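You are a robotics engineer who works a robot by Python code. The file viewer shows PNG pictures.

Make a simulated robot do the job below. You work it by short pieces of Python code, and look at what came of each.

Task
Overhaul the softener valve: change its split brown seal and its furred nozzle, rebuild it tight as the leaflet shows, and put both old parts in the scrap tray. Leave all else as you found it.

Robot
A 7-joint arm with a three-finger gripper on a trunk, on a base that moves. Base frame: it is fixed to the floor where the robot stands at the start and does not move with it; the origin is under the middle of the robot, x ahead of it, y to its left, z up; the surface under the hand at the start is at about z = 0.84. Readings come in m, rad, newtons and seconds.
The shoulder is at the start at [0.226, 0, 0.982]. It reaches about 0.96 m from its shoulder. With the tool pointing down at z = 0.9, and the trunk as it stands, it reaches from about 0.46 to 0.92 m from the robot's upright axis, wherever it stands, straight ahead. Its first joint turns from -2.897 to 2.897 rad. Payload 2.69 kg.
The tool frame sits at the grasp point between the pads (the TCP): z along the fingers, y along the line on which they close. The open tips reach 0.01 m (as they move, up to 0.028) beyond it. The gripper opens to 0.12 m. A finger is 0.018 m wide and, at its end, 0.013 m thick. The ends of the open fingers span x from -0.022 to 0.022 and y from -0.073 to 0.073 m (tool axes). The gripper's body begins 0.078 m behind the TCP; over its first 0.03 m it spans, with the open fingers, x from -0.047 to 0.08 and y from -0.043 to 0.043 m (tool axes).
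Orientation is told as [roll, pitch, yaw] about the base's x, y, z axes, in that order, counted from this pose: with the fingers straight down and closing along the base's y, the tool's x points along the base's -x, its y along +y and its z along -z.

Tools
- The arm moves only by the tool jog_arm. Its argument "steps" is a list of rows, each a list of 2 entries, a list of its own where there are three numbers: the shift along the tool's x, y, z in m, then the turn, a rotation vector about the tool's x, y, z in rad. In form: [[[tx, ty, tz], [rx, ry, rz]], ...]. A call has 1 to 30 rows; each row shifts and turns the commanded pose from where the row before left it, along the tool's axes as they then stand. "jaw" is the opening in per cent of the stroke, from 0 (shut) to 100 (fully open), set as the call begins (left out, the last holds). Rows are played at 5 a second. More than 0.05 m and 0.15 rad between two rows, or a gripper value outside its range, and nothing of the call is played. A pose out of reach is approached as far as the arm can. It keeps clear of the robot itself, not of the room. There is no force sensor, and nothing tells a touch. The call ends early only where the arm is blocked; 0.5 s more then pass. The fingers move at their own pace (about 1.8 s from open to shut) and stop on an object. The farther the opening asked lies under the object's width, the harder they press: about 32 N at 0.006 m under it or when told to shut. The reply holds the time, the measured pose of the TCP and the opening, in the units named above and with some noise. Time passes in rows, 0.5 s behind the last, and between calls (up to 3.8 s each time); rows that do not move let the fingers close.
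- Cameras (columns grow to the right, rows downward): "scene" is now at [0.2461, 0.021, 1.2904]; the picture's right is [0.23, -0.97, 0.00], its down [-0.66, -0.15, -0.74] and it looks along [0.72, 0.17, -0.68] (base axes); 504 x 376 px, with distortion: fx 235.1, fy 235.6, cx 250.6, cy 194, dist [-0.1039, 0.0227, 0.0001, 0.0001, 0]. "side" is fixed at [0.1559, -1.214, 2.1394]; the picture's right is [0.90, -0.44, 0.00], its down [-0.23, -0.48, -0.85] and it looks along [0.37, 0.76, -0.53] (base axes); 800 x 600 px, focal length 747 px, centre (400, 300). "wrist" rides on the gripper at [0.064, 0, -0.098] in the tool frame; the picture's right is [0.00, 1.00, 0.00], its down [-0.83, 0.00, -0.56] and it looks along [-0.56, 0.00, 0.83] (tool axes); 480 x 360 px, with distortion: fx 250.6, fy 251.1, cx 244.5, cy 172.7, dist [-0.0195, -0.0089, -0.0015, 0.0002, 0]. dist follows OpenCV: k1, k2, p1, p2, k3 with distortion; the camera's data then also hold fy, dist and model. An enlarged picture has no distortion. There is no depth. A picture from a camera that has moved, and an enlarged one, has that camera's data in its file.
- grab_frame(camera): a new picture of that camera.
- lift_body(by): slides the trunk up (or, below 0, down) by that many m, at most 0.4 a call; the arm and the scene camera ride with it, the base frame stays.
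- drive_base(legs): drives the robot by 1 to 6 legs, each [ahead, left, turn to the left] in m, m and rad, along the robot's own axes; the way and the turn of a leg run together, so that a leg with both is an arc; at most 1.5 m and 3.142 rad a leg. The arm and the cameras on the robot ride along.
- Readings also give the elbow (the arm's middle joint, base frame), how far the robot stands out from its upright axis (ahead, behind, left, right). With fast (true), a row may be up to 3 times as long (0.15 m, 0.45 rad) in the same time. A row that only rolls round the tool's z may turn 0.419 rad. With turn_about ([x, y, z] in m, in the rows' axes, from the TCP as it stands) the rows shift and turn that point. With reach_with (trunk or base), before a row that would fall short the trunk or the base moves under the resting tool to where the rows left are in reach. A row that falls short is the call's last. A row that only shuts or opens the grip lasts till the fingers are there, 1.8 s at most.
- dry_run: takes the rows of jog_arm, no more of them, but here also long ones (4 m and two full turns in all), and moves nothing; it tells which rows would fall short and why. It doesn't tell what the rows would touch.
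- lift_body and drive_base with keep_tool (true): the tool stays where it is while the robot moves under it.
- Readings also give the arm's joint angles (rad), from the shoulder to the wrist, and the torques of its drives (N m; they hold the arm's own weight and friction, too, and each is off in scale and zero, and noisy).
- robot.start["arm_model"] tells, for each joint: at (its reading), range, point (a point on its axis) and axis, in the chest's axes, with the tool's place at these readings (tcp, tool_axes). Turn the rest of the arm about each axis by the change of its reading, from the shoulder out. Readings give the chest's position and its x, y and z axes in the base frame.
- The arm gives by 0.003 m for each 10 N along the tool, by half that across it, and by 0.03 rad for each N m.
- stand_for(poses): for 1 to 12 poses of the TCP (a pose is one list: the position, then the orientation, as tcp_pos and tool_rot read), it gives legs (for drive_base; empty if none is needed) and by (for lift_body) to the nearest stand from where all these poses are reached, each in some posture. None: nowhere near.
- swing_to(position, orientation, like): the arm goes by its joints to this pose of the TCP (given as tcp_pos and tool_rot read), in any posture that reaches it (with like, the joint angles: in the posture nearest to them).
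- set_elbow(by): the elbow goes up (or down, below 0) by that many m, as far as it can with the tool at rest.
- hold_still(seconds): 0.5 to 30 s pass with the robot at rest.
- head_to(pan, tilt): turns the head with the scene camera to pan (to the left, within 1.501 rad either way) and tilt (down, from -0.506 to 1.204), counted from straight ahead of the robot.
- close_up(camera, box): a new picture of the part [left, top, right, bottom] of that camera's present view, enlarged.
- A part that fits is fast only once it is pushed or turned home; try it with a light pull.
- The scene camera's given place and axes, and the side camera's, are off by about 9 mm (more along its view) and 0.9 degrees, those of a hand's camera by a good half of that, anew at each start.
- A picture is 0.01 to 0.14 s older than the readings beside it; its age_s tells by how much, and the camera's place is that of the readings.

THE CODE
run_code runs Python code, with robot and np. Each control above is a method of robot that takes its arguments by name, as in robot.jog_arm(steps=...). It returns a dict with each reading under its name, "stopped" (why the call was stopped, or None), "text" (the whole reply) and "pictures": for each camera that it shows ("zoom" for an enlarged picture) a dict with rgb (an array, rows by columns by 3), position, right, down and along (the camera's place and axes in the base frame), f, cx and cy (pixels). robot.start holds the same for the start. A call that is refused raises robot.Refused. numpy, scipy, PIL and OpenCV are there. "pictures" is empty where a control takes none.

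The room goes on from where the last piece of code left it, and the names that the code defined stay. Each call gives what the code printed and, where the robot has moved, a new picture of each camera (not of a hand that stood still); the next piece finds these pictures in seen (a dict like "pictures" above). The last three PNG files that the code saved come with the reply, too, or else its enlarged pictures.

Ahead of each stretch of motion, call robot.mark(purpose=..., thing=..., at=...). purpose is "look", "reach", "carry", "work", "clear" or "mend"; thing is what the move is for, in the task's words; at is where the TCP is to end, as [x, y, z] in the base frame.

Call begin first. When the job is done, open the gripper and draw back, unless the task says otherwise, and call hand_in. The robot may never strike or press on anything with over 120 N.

Request:
begin()

```text
The code runs in /workdir/runs/start0.
time_s: 0.0
tcp_pos: [0.4856, -0.3424, 1.0362]
tool_rot: [-0.001, 0.0, -0.001]
gripper_width: 0.1199
joint angles: [-0.115, 2.096, 1.208, 1.737, 0.976, 1.792, 1.353]
joint torques: [-0.27, 14.64, -7.43, -4.92, -0.26, -0.06, -0.04]
elbow: [0.5297, 0.0021, 1.1741]
trunk travel left (down, up): [-0.559, 0.054]
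robot x, y, heading: [-0.0003, -0.0026, -0.003]
stands out: [0.604, 0.306, 0.306, 0.424]
chest position: [0.1256, -0.0005, 0.9815]
chest axes: [[1.0, 0.0, 0.0], [0.0, 1.0, 0.0], [0.0, 0.0, 1.0]]
head pan, tilt: [0.229, 0.745]
at 0 s; pictures: scene, wrist, side
```

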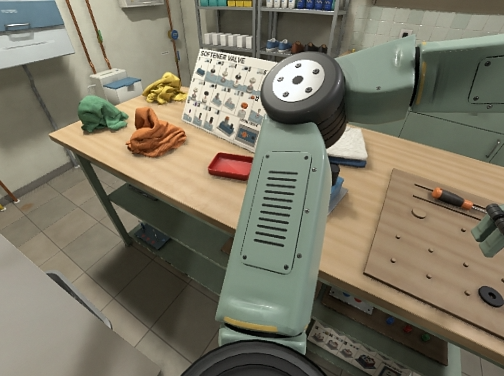

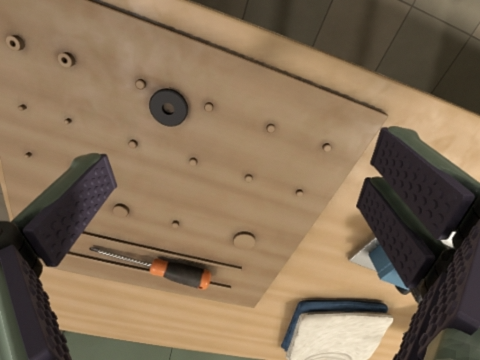

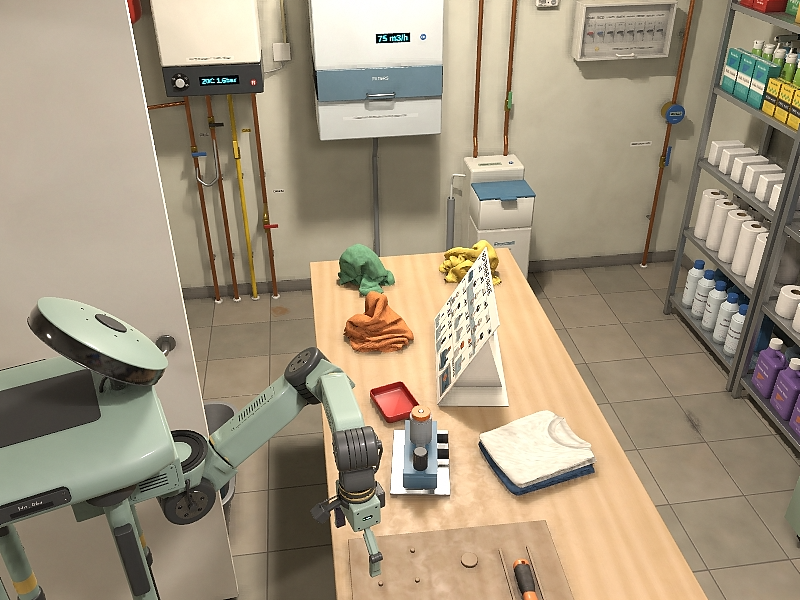

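```python
print(robot.start.keys())
for k,v in robot.start.items():
    if k not in('pictures','text'): print(k,v)
from PIL import Image
def zoom(cam,box,name):
    r=robot.close_up(camera=cam,box=box)
    p=r['pictures']['zoom']
    Image.fromarray(p['rgb']).save(name)
    return p
z1=zoom('scene',[175,40,295,160],'a.png')
z2=zoom('side',[360,370,500,510],'b.png')
z3=zoom('side',[410,235,540,415],'c.png')
print({k:(v.shape if k=='rgb' else v) for k,v in z1.items()})
```

```text
dict_keys(['stopped', 'text', 'time_s', 'tcp_pos', 'tool_rot', 'gripper_width', 'joint angles', 'joint torques', 'elbow', 'trunk travel left (down, up)', 'robot x, y, heading', 'stands out', 'chest position', 'chest axes', 'head pan, tilt', 'pictures', 'arm_model'])
stopped None
time_s 0.0
tcp_pos [0.4856, -0.3424, 1.0362]
tool_rot [-0.001, 0.0, -0.001]
gripper_width 0.1199
joint angles [-0.115, 2.096, 1.208, 1.737, 0.976, 1.792, 1.353]
joint torques [-0.27, 14.64, -7.43, -4.92, -0.26, -0.06, -0.04]
elbow [0.5297, 0.0021, 1.1741]
trunk travel left (down, up) [-0.559, 0.054]
robot x, y, heading [-0.0003, -0.0026, -0.003]
stands out [0.604, 0.306, 0.306, 0.424]
chest position [0.1256, -0.0005, 0.9815]
chest axes [[1.0, 0.0, 0.0], [0.0, 1.0, 0.0], [0.0, 0.0, 1.0]]
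head pan, tilt [0.229, 0.745]
arm_model {'at': [-0.11537, 2.09684, 1.20759, 1.73713, 0.97634, 1.7921, 1.3535], 'range': [[-2.86234, 2.86234], [-1.15192, 2.16421], [-2.56563, 2.56563], [0.03491, 2.56563], [-2.86234, 2.86234], [-2.00713, 2.00713], [-3.00197, 3.00197]], 'point': [[0.1, 0.0, 0.1], [0.1, 0.0, 0.0], [0.1928, 0.0107, 0.0542], [0.4068, 0.0023, 0.1916], [0.412, -0.1095, 0.2362], [0.3604, -0.3426, 0.29], [0.3604, -0.3426, 0.22]], 'axis': [[0.0, 0.0, -1.0], [0.1151, -0.9934, 0.0], [0.8591, 0.0995, 0.5021], [0.5071, -0.2989, -0.8084], [-0.2109, -0.9525, 0.2199], [0.9763, -0.2162, -0.0005], [-0.0005, -0.0003, -1.0]], 'slides': [False, False, False, False, False, False, False], 'tcp': [0.3603, -0.3427, 0.0546], 'tool_axes': [[-1.0, 0.0006, 0.0005], [0.0006, 1.0, -0.0003], [-0.0005, -0.0003, -1.0]]}
{'position': array([0.2461, 0.021 , 1.2904]), 'right': array([ 0.2265, -0.974 ,  0.    ]), 'down': array([-0.6604, -0.1535, -0.7351]), 'along': array([ 0.716 ,  0.1665, -0.678 ]), 'f': 689.0, 'cx': 300.8, 'cy': 476.0, 'age_s': 0.113, 'rgb': (376, 504, 3)}
at 0 s; pictures: a.png, b.png, c.png
```

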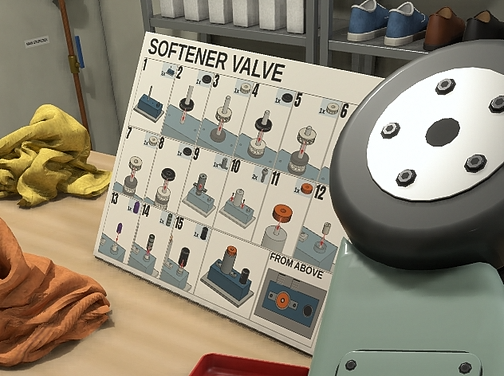

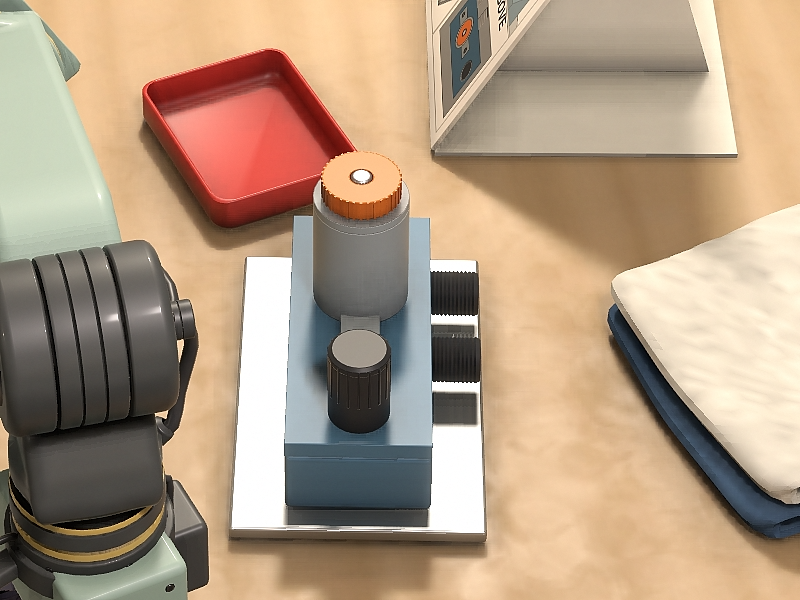

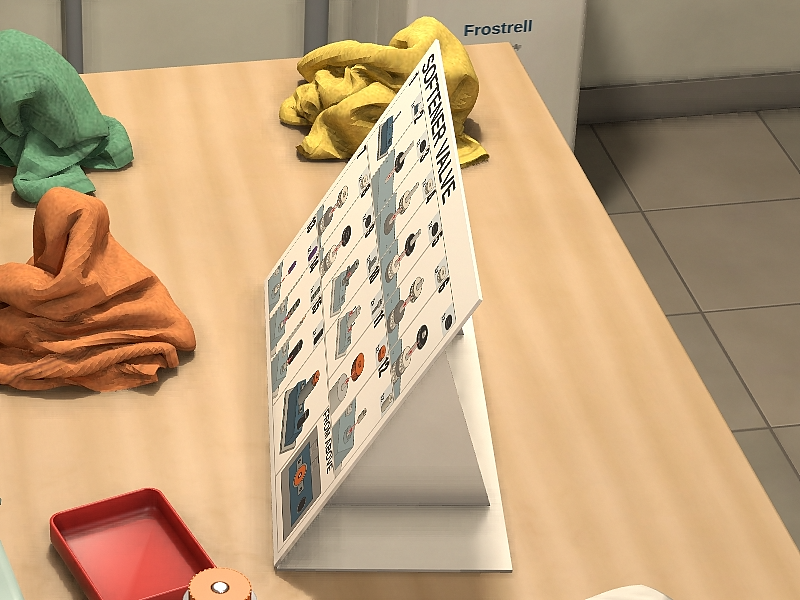

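```python
def zoom(cam,box,name,scale=1):
    r=robot.close_up(camera=cam,box=box)
    p=r['pictures']['zoom']
    im=Image.fromarray(p['rgb'])
    if scale!=1: im=im.resize((int(im.width*scale),int(im.height*scale)),Image.LANCZOS)
    im.save(name)
    return p
z1=zoom('scene',[188,52,244,94],'a.png',2.2)
z2=zoom('scene',[218,56,274,98],'b.png',2.2)
z3=zoom('scene',[180,86,236,128],'c.png',2.2)
```

```text
at 0 s; pictures: a.png, b.png, c.png
```

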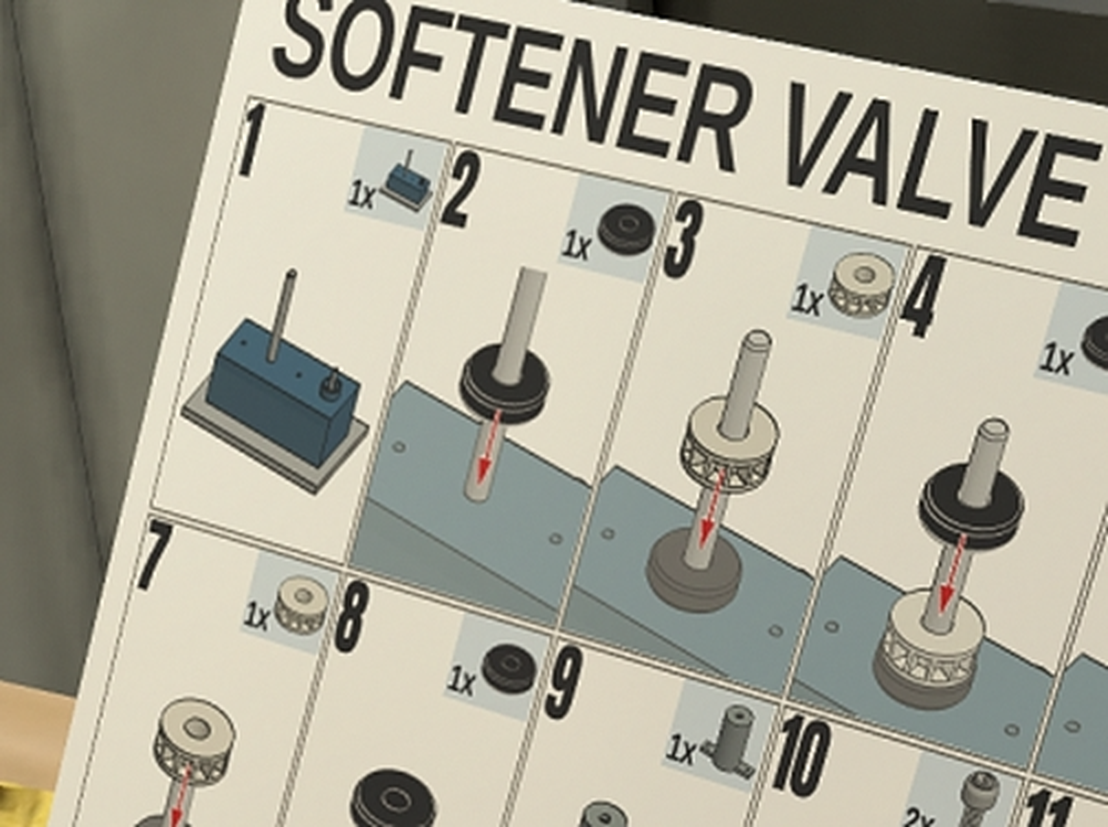

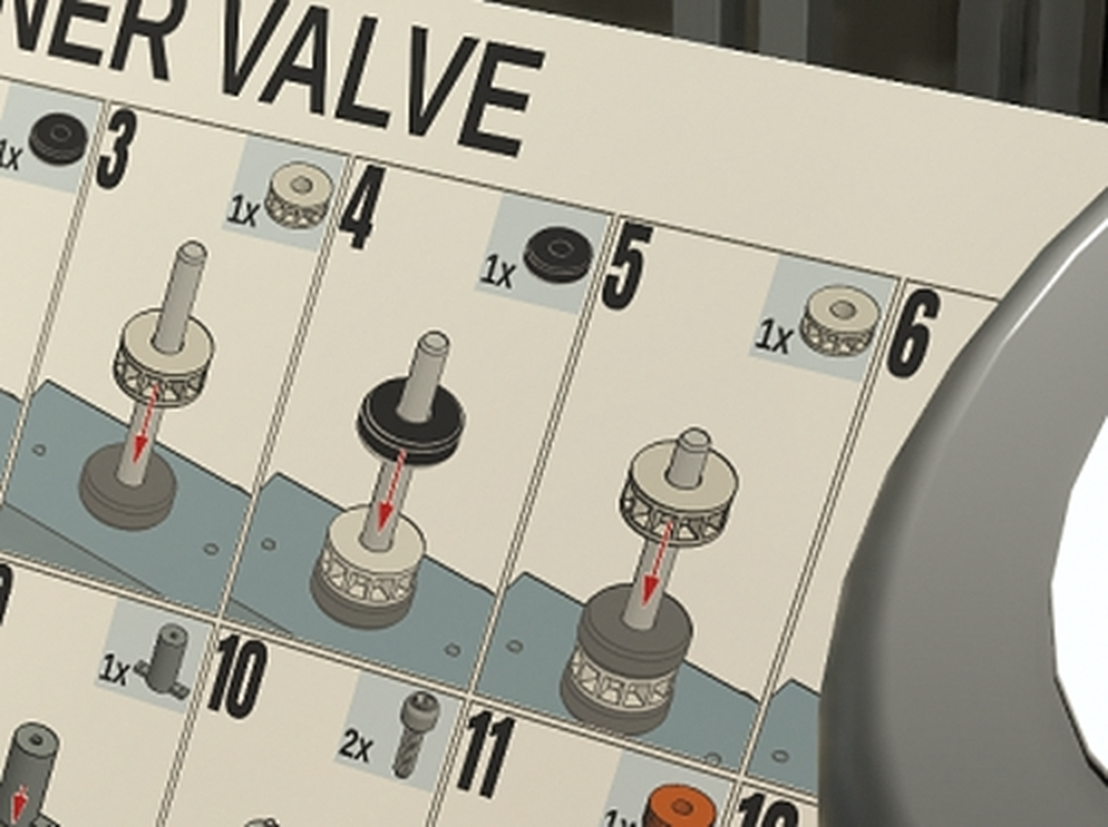

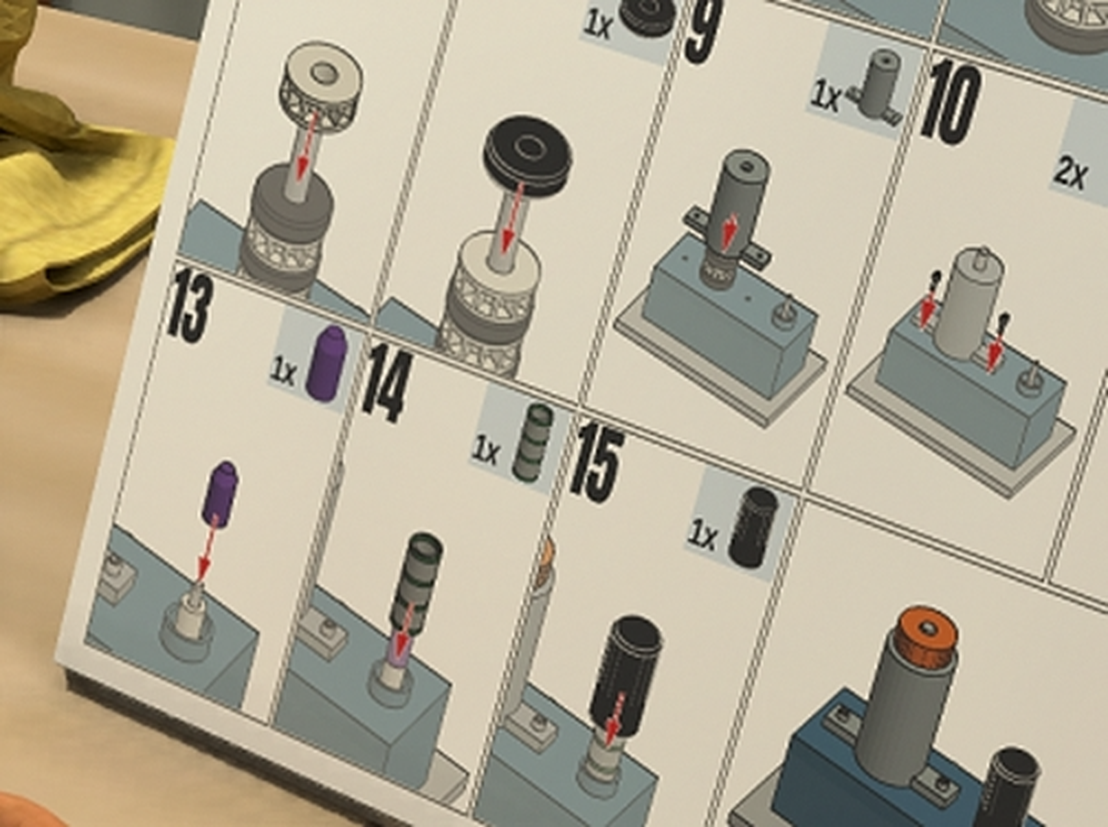

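```python
z1=zoom('scene',[206,84,276,150],'a.png',2.2)
z2=zoom('wrist',[0,0,240,180],'b.png',2.2)
z3=zoom('wrist',[60,160,300,340],'c.png',2.2)
```

```text
at 0 s; pictures: a.png, b.png, c.png
```

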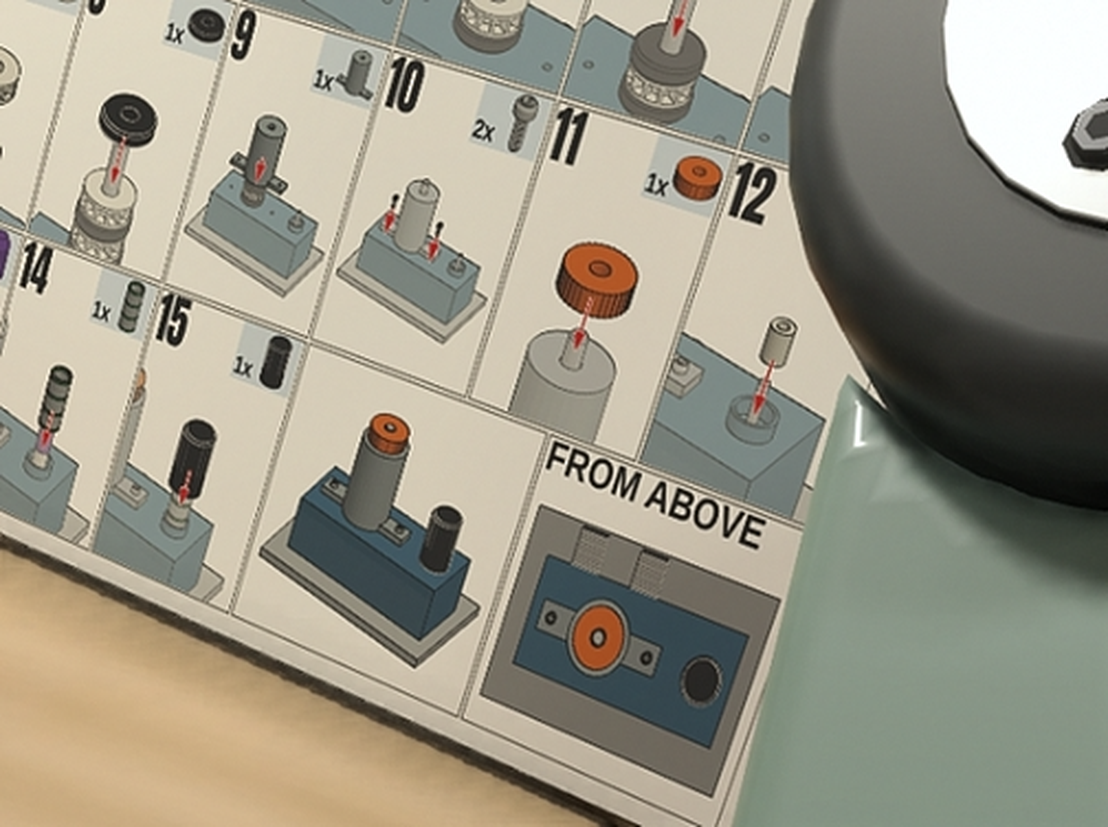

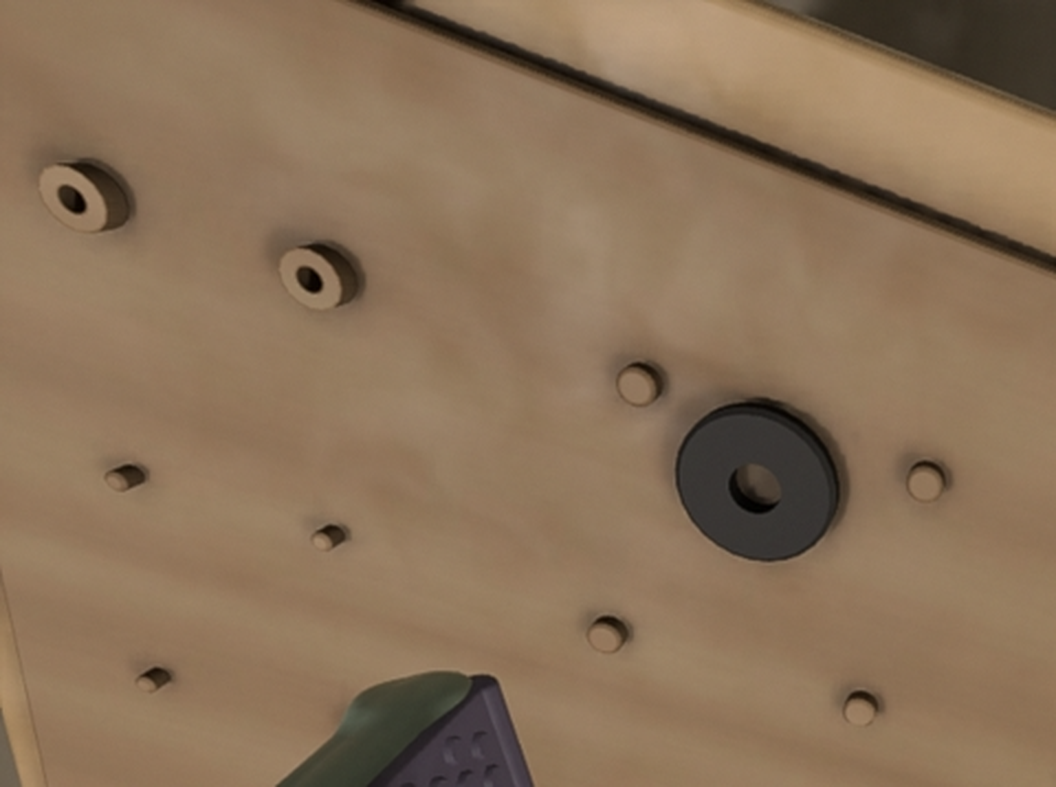

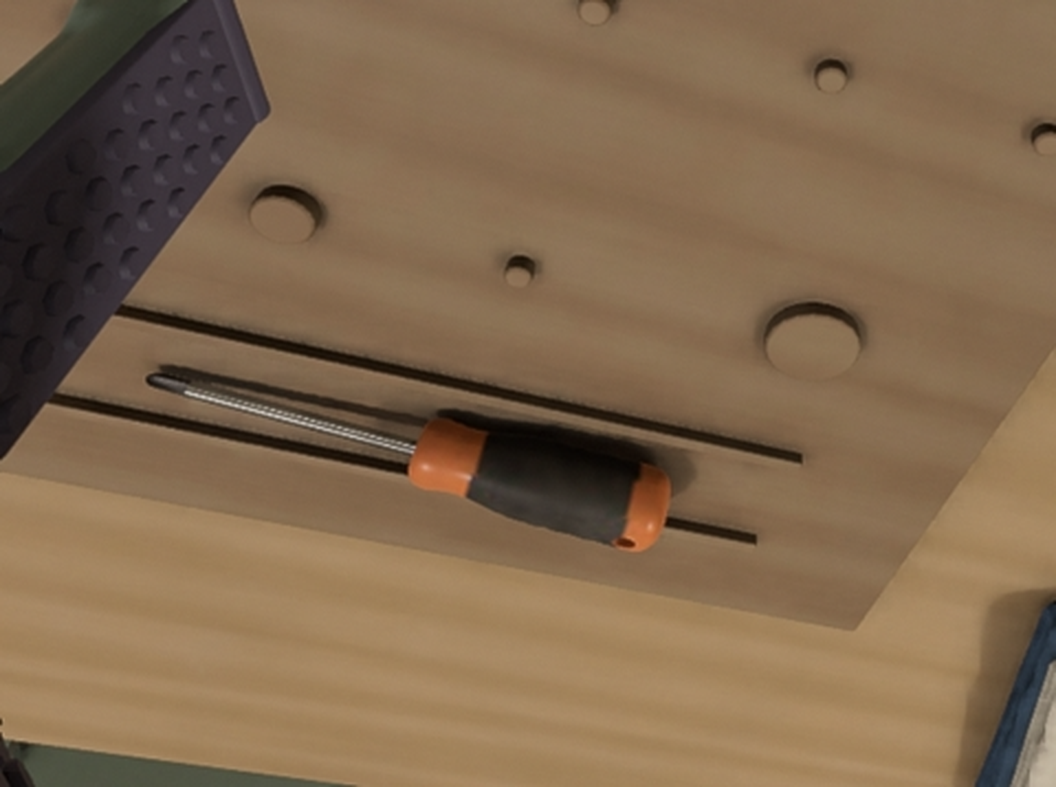

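```python
z1=zoom('side',[330,490,610,600],'a.png',1.5)
z2=zoom('scene',[350,150,504,330],'b.png',2.2)
z3=zoom('side',[395,395,455,480],'c.png',1.5)
```

```text
at 0 s; pictures: a.png, b.png, c.png
```

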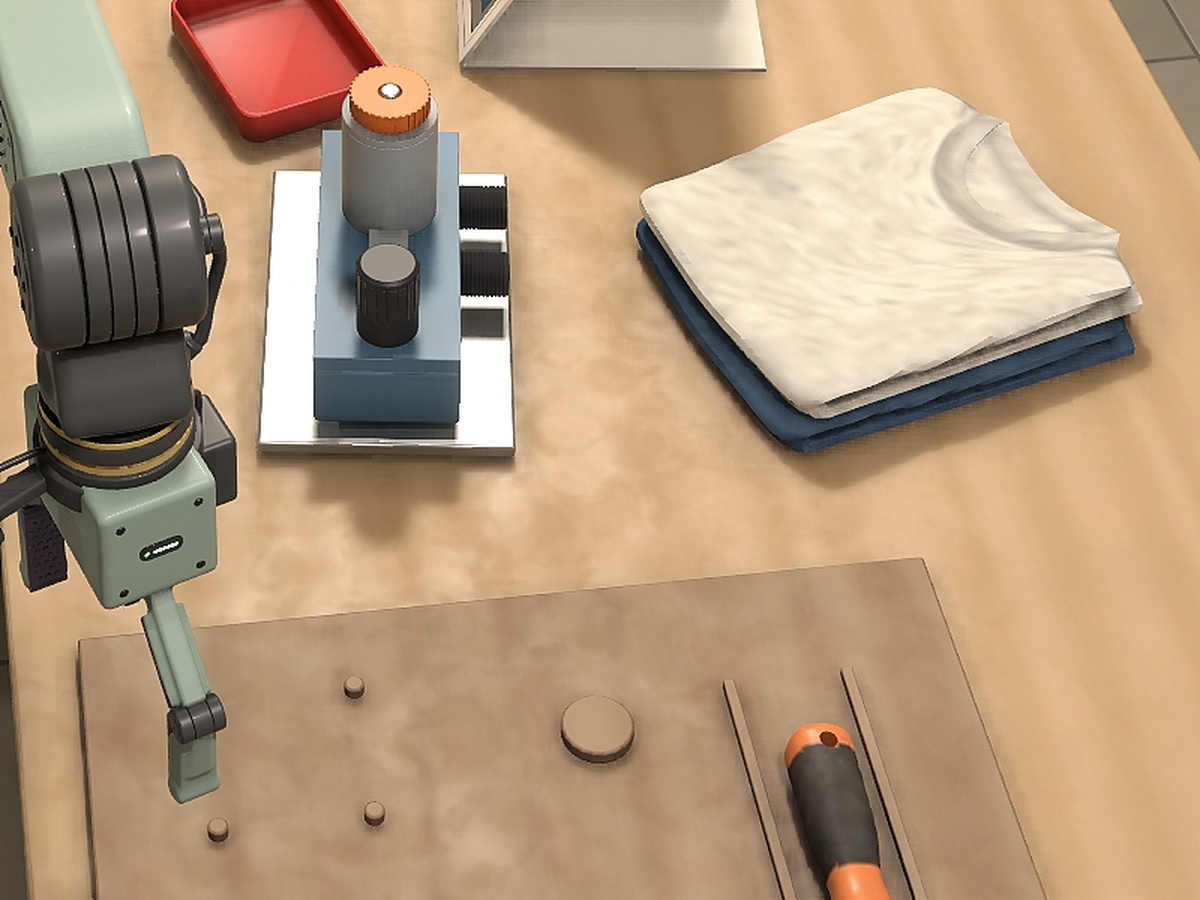

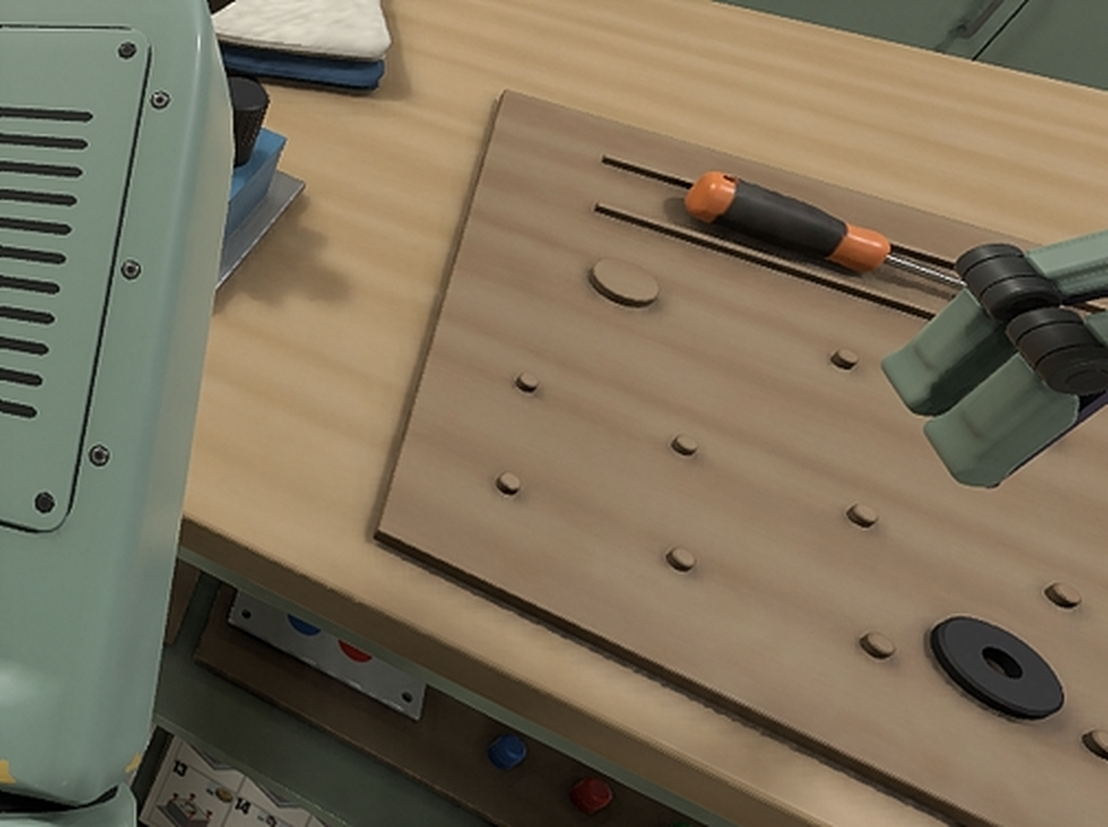

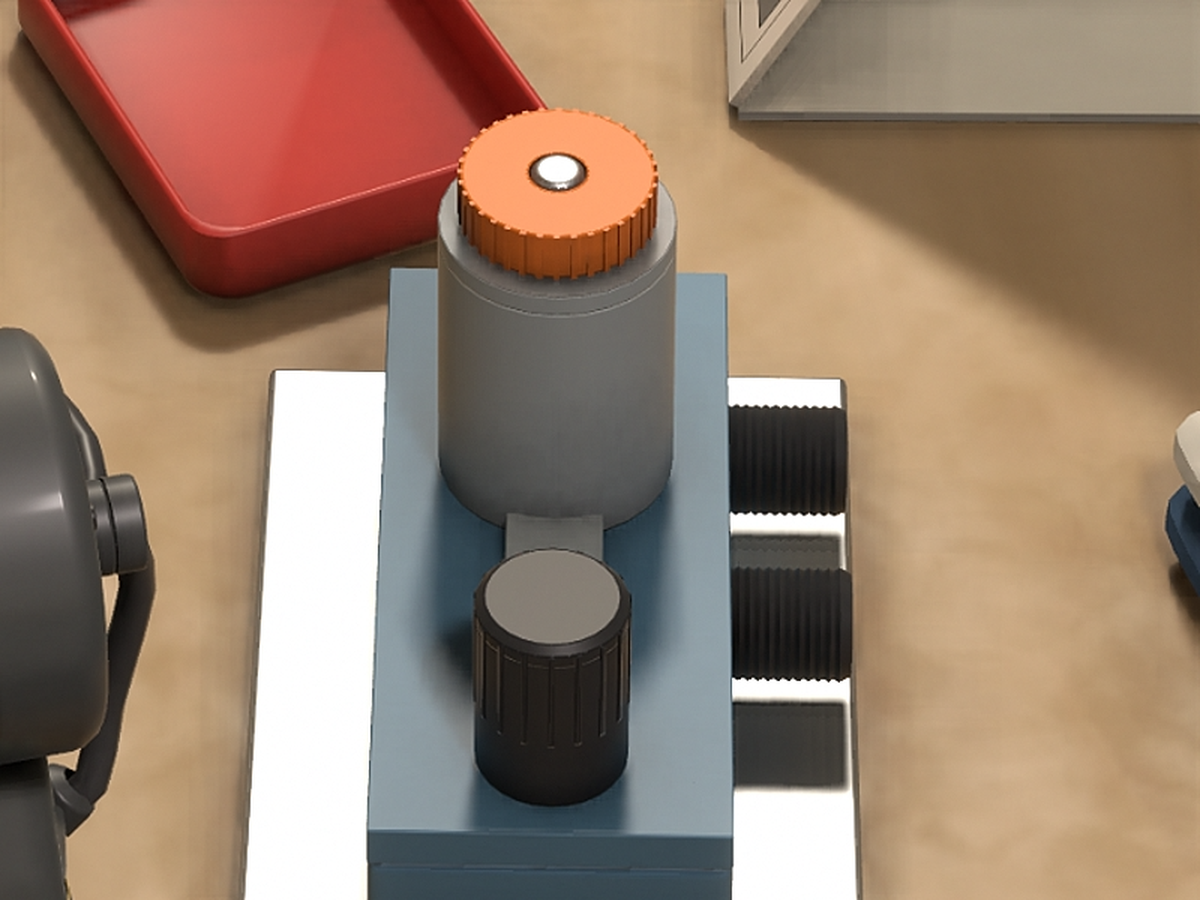

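```python
import cv2, json
from scipy.spatial.transform import Rotation as Rot
np.set_printoptions(precision=4,suppress=True,linewidth=160)
P0=robot.start['pictures']
for c in P0: print(c,{k:(v.shape if k=='rgb' else v) for k,v in P0[c].items()})
def Kd(p):
    K=np.array([[p['f'],0,p['cx']],[0,p.get('fy',p['f']),p['cy']],[0,0,1.]])
    d=np.array(p.get('dist',[0,0,0,0,0]),float)
    return K,d
def Rc(p): return np.array([p['right'],p['down'],p['along']]).T
def ray(p,uv):
    K,d=Kd(p)
    x=cv2.undistortPointsIter(np.array([[uv]],float),K,d,None,None,(3,50,1e-9))[0,0]
    v=Rc(p)@np.array([x[0],x[1],1]); return np.array(p['position']),v/np.linalg.norm(v)
def onz(p,uv,z):
    o,v=ray(p,uv); return o+v*(z-o[2])/v[2]
def proj(p,X):
    K,d=Kd(p); X=np.atleast_2d(X)
    Xc=(X-p['position'])@Rc(p)
    return cv2.projectPoints(Xc.astype(float),np.zeros(3),np.zeros(3),K,d)[0][:,0]
def tri(obs):
    A=np.zeros((3,3));b=np.zeros(3);rs=[]
    for p,uv in obs:
        o,v=ray(p,uv);M=np.eye(3)-np.outer(v,v);A+=M;b+=M@o;rs.append((o,M))
    X=np.linalg.solve(A,b)
    return X,[round(float(np.linalg.norm(M@(X-o))),4) for o,M in rs]
w=P0['wrist'];s=P0['scene'];sd=P0['side']
for n,uv in dict(seal=(168,107),h1=(14,43),h2=(65,60),p1=(140,84),p2=(208,107),p3=(270,128),p4=(326,147),q1=(132,143),q2=(193,161),q3=(249,177),q4=(299,192),s1=(22,107),s2=(68,121),s3=(28,154),big=(244,240),med=(120,210),sm=(175,224),cornerNL=(388,115),cornerFL=(255,306),tip=(89,248),butt=(210,280)).items():
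    print(n,onz(w,uv,0.85))
print('side nut',onz(sd,(420,411),1.0),onz(sd,(420,411),0.97))
print('side base corners',[onz(sd,uv,0.85) for uv in [(391,492),(450,493),(448,430),(394,430)]])
print('tray',onz(sd,(394,402),0.85))
```

```text
scene {'position': array([0.2461, 0.021 , 1.2904]), 'right': array([ 0.2265, -0.974 ,  0.    ]), 'down': array([-0.6604, -0.1535, -0.7351]), 'along': array([ 0.716 ,  0.1665, -0.678 ]), 'f': 235.1, 'cx': 250.6, 'cy': 194.0, 'fy': 235.6, 'dist': array([-0.1039,  0.0227,  0.0001,  0.0001,  0.    ]), 'model': 'radial', 'age_s': 0.113, 'rgb': (376, 504, 3)}
wrist {'position': array([ 0.4231, -0.3427,  1.1345]), 'right': array([-0.0033,  1.    ,  0.0002]), 'down': array([0.8316, 0.0026, 0.5553]), 'along': array([ 0.5553,  0.002 , -0.8316]), 'f': 250.6, 'cx': 244.5, 'cy': 172.7, 'fy': 251.1, 'dist': array([-0.0195, -0.0089, -0.0015,  0.0002,  0.    ]), 'model': 'radial', 'age_s': 0.131, 'rgb': (360, 480, 3)}
side {'position': array([ 0.1559, -1.214 ,  2.1394]), 'right': array([ 0.8985, -0.4389,  0.    ]), 'down': array([-0.2327, -0.4763, -0.8479]), 'along': array([ 0.3722,  0.7619, -0.5301]), 'f': 746.9, 'cx': 400.0, 'cy': 300.0, 'age_s': 0.111, 'rgb': (600, 800, 3)}
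seal [ 0.5216 -0.4314  0.85  ]
h1 [ 0.4521 -0.583   0.85  ]
h2 [ 0.4699 -0.5338  0.85  ]
p1 [ 0.4954 -0.4584  0.85  ]
p2 [ 0.5215 -0.3848  0.85  ]
p3 [ 0.5475 -0.3111  0.85  ]
p4 [ 0.5733 -0.2378  0.85  ]
q1 [ 0.5684 -0.4851  0.85  ]
q2 [ 0.5947 -0.4103  0.85  ]
q3 [ 0.6202 -0.3358  0.85  ]
q4 [ 0.6462 -0.2634  0.85  ]
s1 [ 0.5208 -0.6066  0.85  ]
s2 [ 0.5387 -0.5567  0.85  ]
s3 [ 0.5847 -0.6296  0.85  ]
big [ 0.7478 -0.3424  0.85  ]
med [ 0.6822 -0.5319  0.85  ]
sm [ 0.7112 -0.452   0.85  ]
cornerNL [ 0.5302 -0.1712  0.85  ]
cornerFL [ 0.956  -0.3184  0.85  ]
tip [ 0.7711 -0.6114  0.85  ]
butt [ 0.8615 -0.4077  0.85  ]
side nut [ 0.784  -0.0342  1.    ] [ 0.8005 -0.0032  0.97  ]
side base corners [array([ 0.6757, -0.1027,  0.85  ]), array([ 0.7965, -0.1651,  0.85  ]), array([0.8969, 0.0242, 0.85  ]), array([0.7733, 0.0846, 0.85  ])]
tray [0.8211 0.1842 0.85  ]
at 0 s; pictures: none, as the robot has not moved
```

```python
zw=zoom('wrist',[320,200,480,320],'a.png',2)
zs=zoom('scene',[300,130,380,230],'b.png',2)
print('plate corner by wrist',onz(w,(350,258),0.85))
print('bench edge',onz(w,(185,0),0.84),onz(w,(480,113),0.84))
print('bench edge scene',onz(s,(50,135),0.84),onz(s,(230,235),0.84),onz(s,(350,285),0.84))
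print('tray scene',[onz(s,uv,0.86) for uv in [(208,168),(217,153),(250,158),(245,176)]])
for i in range(5):
    r=robot.grab_frame(camera='wrist'); print({k:v for k,v in r.items() if k not in('pictures','text')})
```

```text
plate corner by wrist [ 0.7953 -0.1533  0.85  ]
bench edge [ 0.4179 -0.4008  0.84  ] [ 0.5298 -0.048   0.84  ]
bench edge scene [0.8917 1.0648 0.84  ] [0.5704 0.1469 0.84  ] [ 0.5016 -0.1277  0.84  ]
tray scene [array([0.7858, 0.2814, 0.86  ]), array([0.8721, 0.2821, 0.86  ]), array([0.8677, 0.1675, 0.86  ]), array([0.7729, 0.1604, 0.86  ])]
{'stopped': None, 'taken': ''}
{'stopped': None, 'taken': ''}
{'stopped': None, 'taken': ''}
{'stopped': None, 'taken': ''}
{'stopped': None, 'taken': ''}
at 0 s; pictures: a.png, b.png
```

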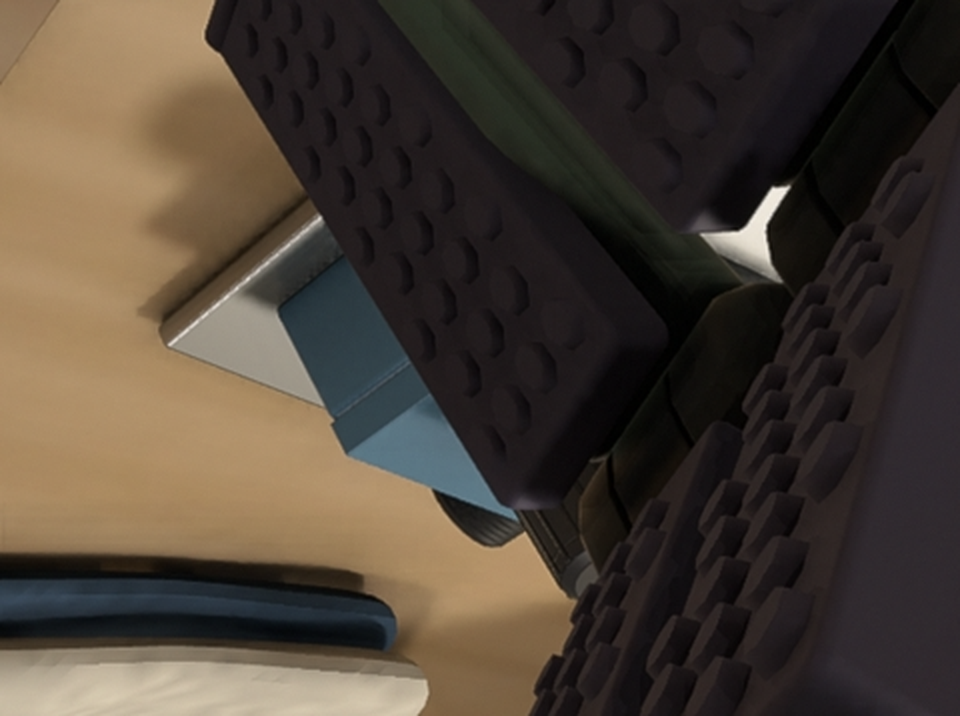

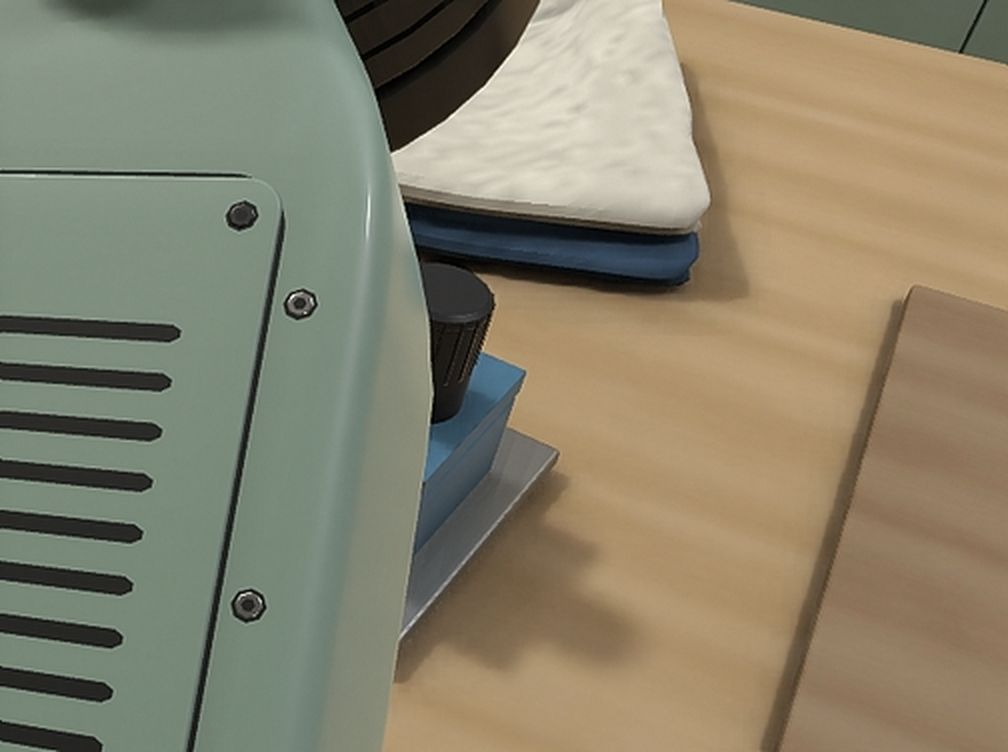

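```python
print('block top corner',tri([(zw,(347/2,455/2)),(zs,(525/2,372/2)),(z3,(733/1.5,838/1.5))]))
print('block top corner w+s',tri([(zw,(347/2,455/2)),(zs,(525/2,372/2))]))
print('plate corner',tri([(zw,(165/2,345/2)),(zs,(558/2,452/2))]))
print('cap top',tri([(zs,(445/2,290/2)),(z3,(552/1.5,597/1.5))]))
for z in (1.0,1.02,1.04): print('nut',onz(z3,(558/1.5,172/1.5),z))
print('housing base centre', onz(z3,(556/1.5,450/1.5),0.925),'cap base',onz(z3,(552/1.5,755/1.5),0.925))
AM=robot.start['arm_model']
q0=np.array(AM['at']);AX=np.array(AM['axis']);AX/=np.linalg.norm(AX,axis=1)[:,None];PT=np.array(AM['point']);RNG=np.array(AM['range'])
def fk(q):
    R=np.eye(3);t=np.zeros(3);pts=[];axs=[]
    for i in range(7):
        pts.append(R@PT[i]+t);axs.append(R@AX[i])
        Ri=Rot.from_rotvec(AX[i]*(q[i]-q0[i])).as_matrix()
        t=R@(PT[i]-Ri@PT[i])+t;R=R@Ri
    return R@np.array(AM['tcp'])+t,R@np.array(AM['tool_axes']).T,np.array(pts),np.array(axs)
print(fk(np.zeros(7)))
```

```text
block top corner (array([ 0.7881, -0.1215,  0.888 ]), [0.0081, 0.0039, 0.0098])
block top corner w+s (array([ 0.7917, -0.1182,  0.8906]), [0.0038, 0.0038])
plate corner (array([ 0.8145, -0.1465,  0.8364]), [0.0037, 0.0037])
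cap top (array([ 0.7647, -0.0804,  0.9291]), [0.0065, 0.0065])
nut [ 0.7858 -0.0361  1.    ]
nut [ 0.7747 -0.0567  1.02  ]
nut [ 0.7636 -0.0774  1.04  ]
housing base centre [ 0.7832 -0.0425  0.925 ] cap base [ 0.7387 -0.1264  0.925 ]
(array([ 0.0999, -0.0002, -0.9553]), array([[-1.    , -0.0001, -0.0001],
       [-0.0001,  1.    , -0.0002],
       [ 0.0001, -0.0002, -1.    ]]), array([[ 0.1   ,  0.    ,  0.1   ],
       [ 0.1   ,  0.    ,  0.    ],
       [ 0.1   , -0.0001, -0.108 ],
       [ 0.1352, -0.    , -0.36  ],
       [ 0.0999, -0.    , -0.4752],
       [ 0.0999, -0.    , -0.7199],
       [ 0.1   , -0.0001, -0.7899]]), array([[ 0.    ,  0.    , -1.    ],
       [-0.    , -1.    ,  0.    ],
       [-0.    , -0.    , -1.    ],
       [-0.    , -1.    ,  0.    ],
       [-0.0001, -0.    , -1.    ],
       [ 0.0001, -1.    ,  0.0001],
       [-0.0001, -0.0002, -1.    ]]))
at 0 s; pictures: none, as the robot has not moved
```

```python
LOG=[]
def show(r):
    print('t',r['time_s'],'tcp',np.array(r['tcp_pos']),'rot',np.array(r['tool_rot']),'w',r['gripper_width'],'stopped',r['stopped'])
    print(' q',np.array(r['joint angles']),'tau',np.array(r['joint torques']))
robot.mark(purpose='reach',thing='softener valve (stand at the bench)',at=[0.42,-0.57,1.036])
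r=robot.drive_base(legs=[[0.08,-0.078,-0.33]])
LOG.append(r);print(r['text'])
```

```text
time_s: 1.6
tcp_pos: [0.416, -0.5694, 1.0361]
tool_rot: [-0.001, -0.001, -0.329]
gripper_width: 0.1199
joint angles: [-0.115, 2.098, 1.208, 1.737, 0.976, 1.792, 1.354]
joint torques: [-0.78, 13.92, -7.89, -4.7, -0.14, -0.11, -0.08]
elbow: [0.5741, -0.2571, 1.1733]
trunk travel left (down, up): [-0.559, 0.054]
robot x, y, heading: [0.0682, -0.0894, -0.327]
stands out: [0.604, 0.306, 0.306, 0.424]
chest position: [0.1845, -0.1297, 0.9817]
chest axes: [[0.9469, -0.3215, 0.0004], [0.3215, 0.9469, -0.0003], [-0.0002, 0.0004, 1.0]]
head pan, tilt: [0.229, 0.745]
at 2 s; pictures: scene, wrist, side
```

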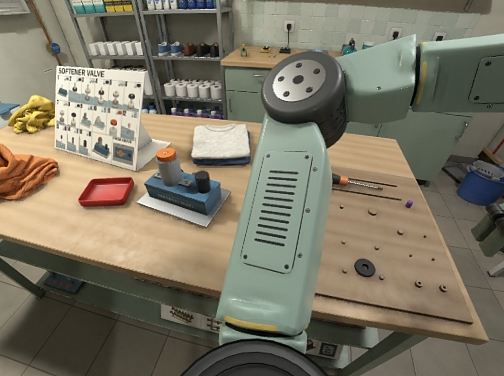

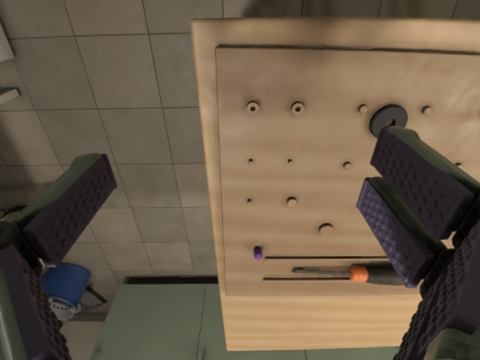

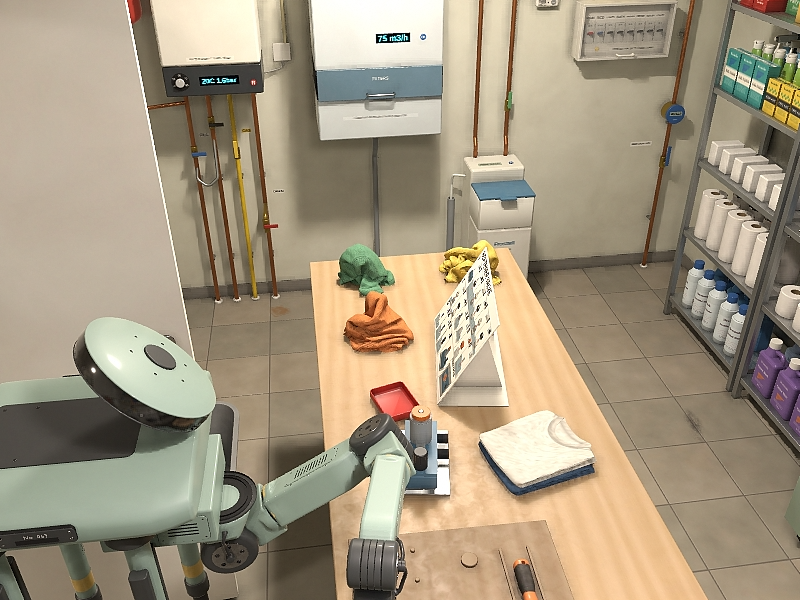

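```python
P1=dict(seen)
v1=zoom('scene',[135,140,235,225],'a.png',2.2)
l1=zoom('scene',[50,62,150,172],'b.png',2.6)
n1=zoom('wrist',[220,210,320,290],'c.png',2.2)
```

```text
at 2 s; pictures: a.png, b.png, c.png
```

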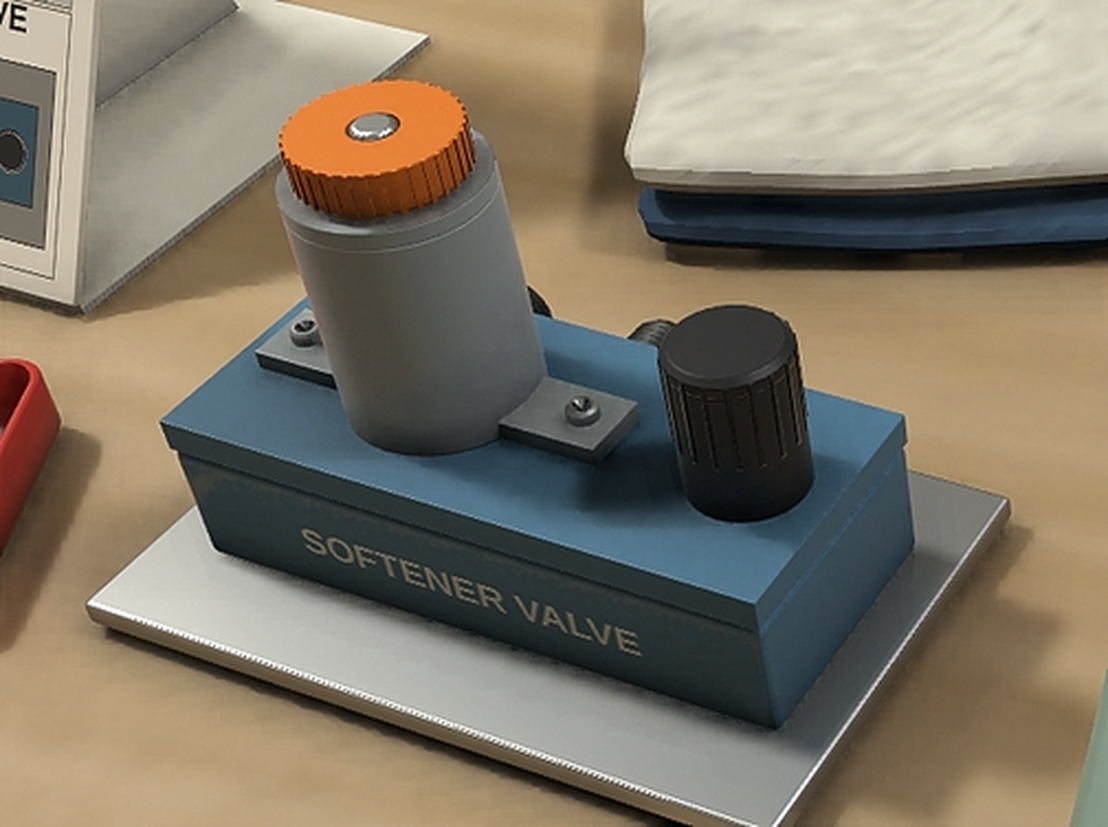

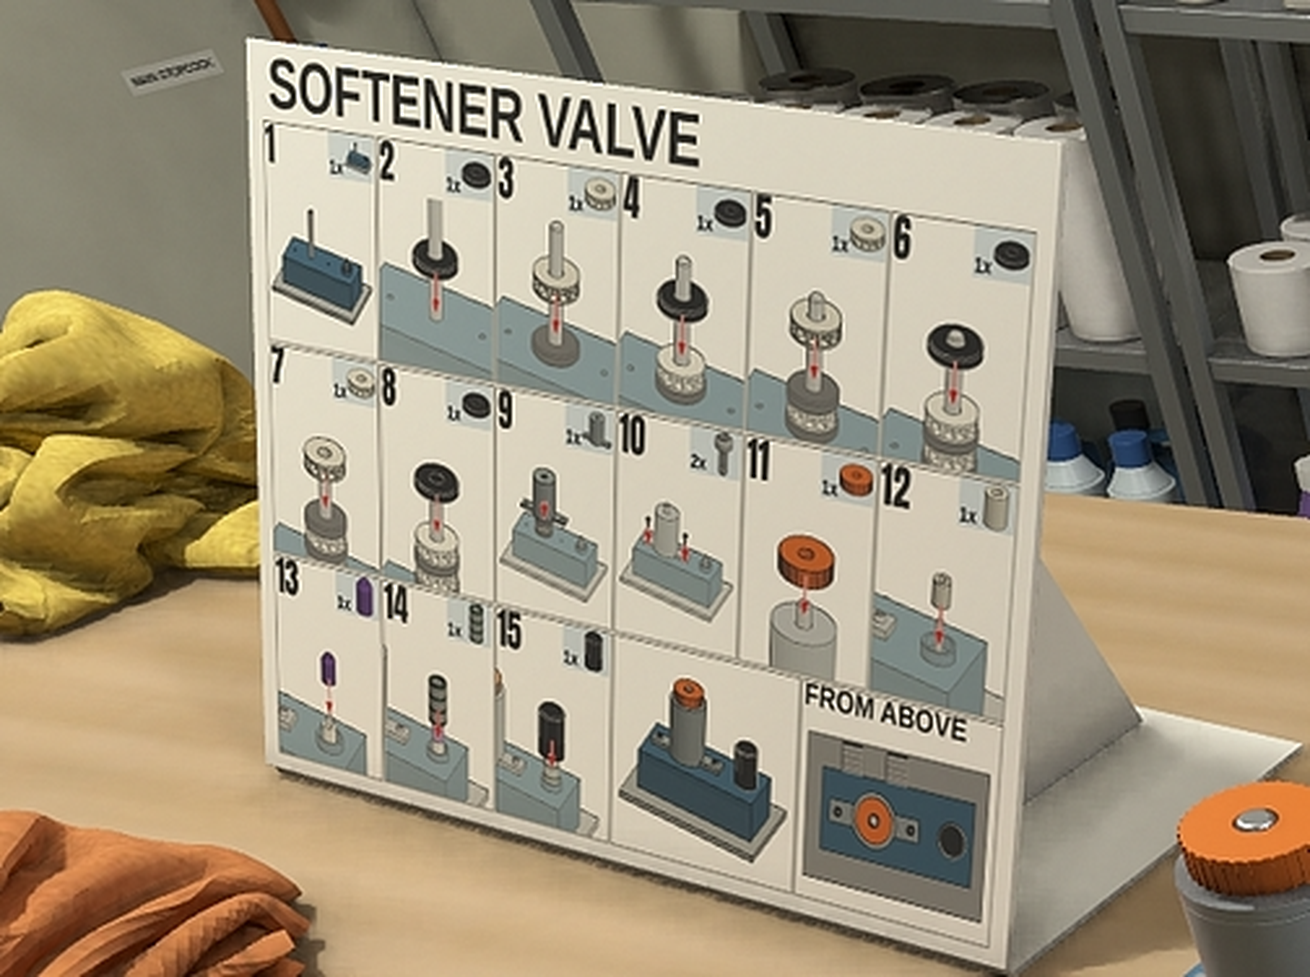

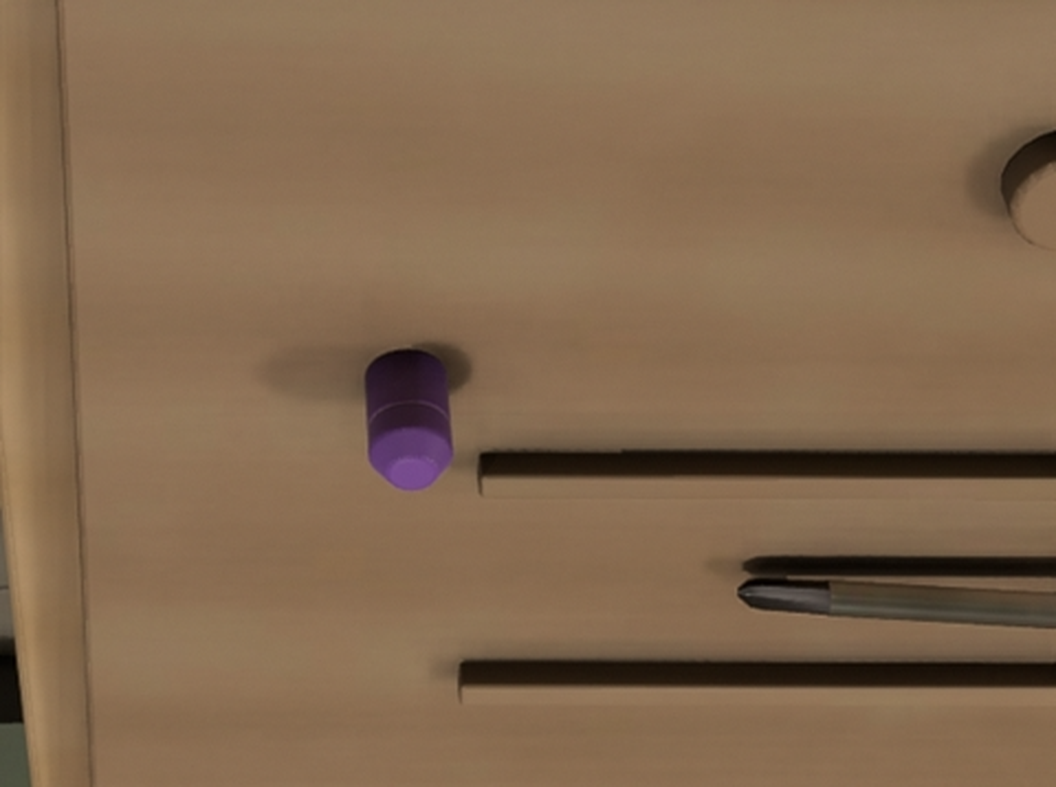

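```python
w1a=zoom('wrist',[210,40,370,160],'a.png',2.2)
w1b=zoom('wrist',[215,150,375,300],'b.png',2.2)
s1a=zoom('scene',[325,165,480,330],'c.png',2.6)
```

```text
at 2 s; pictures: a.png, b.png, c.png
```

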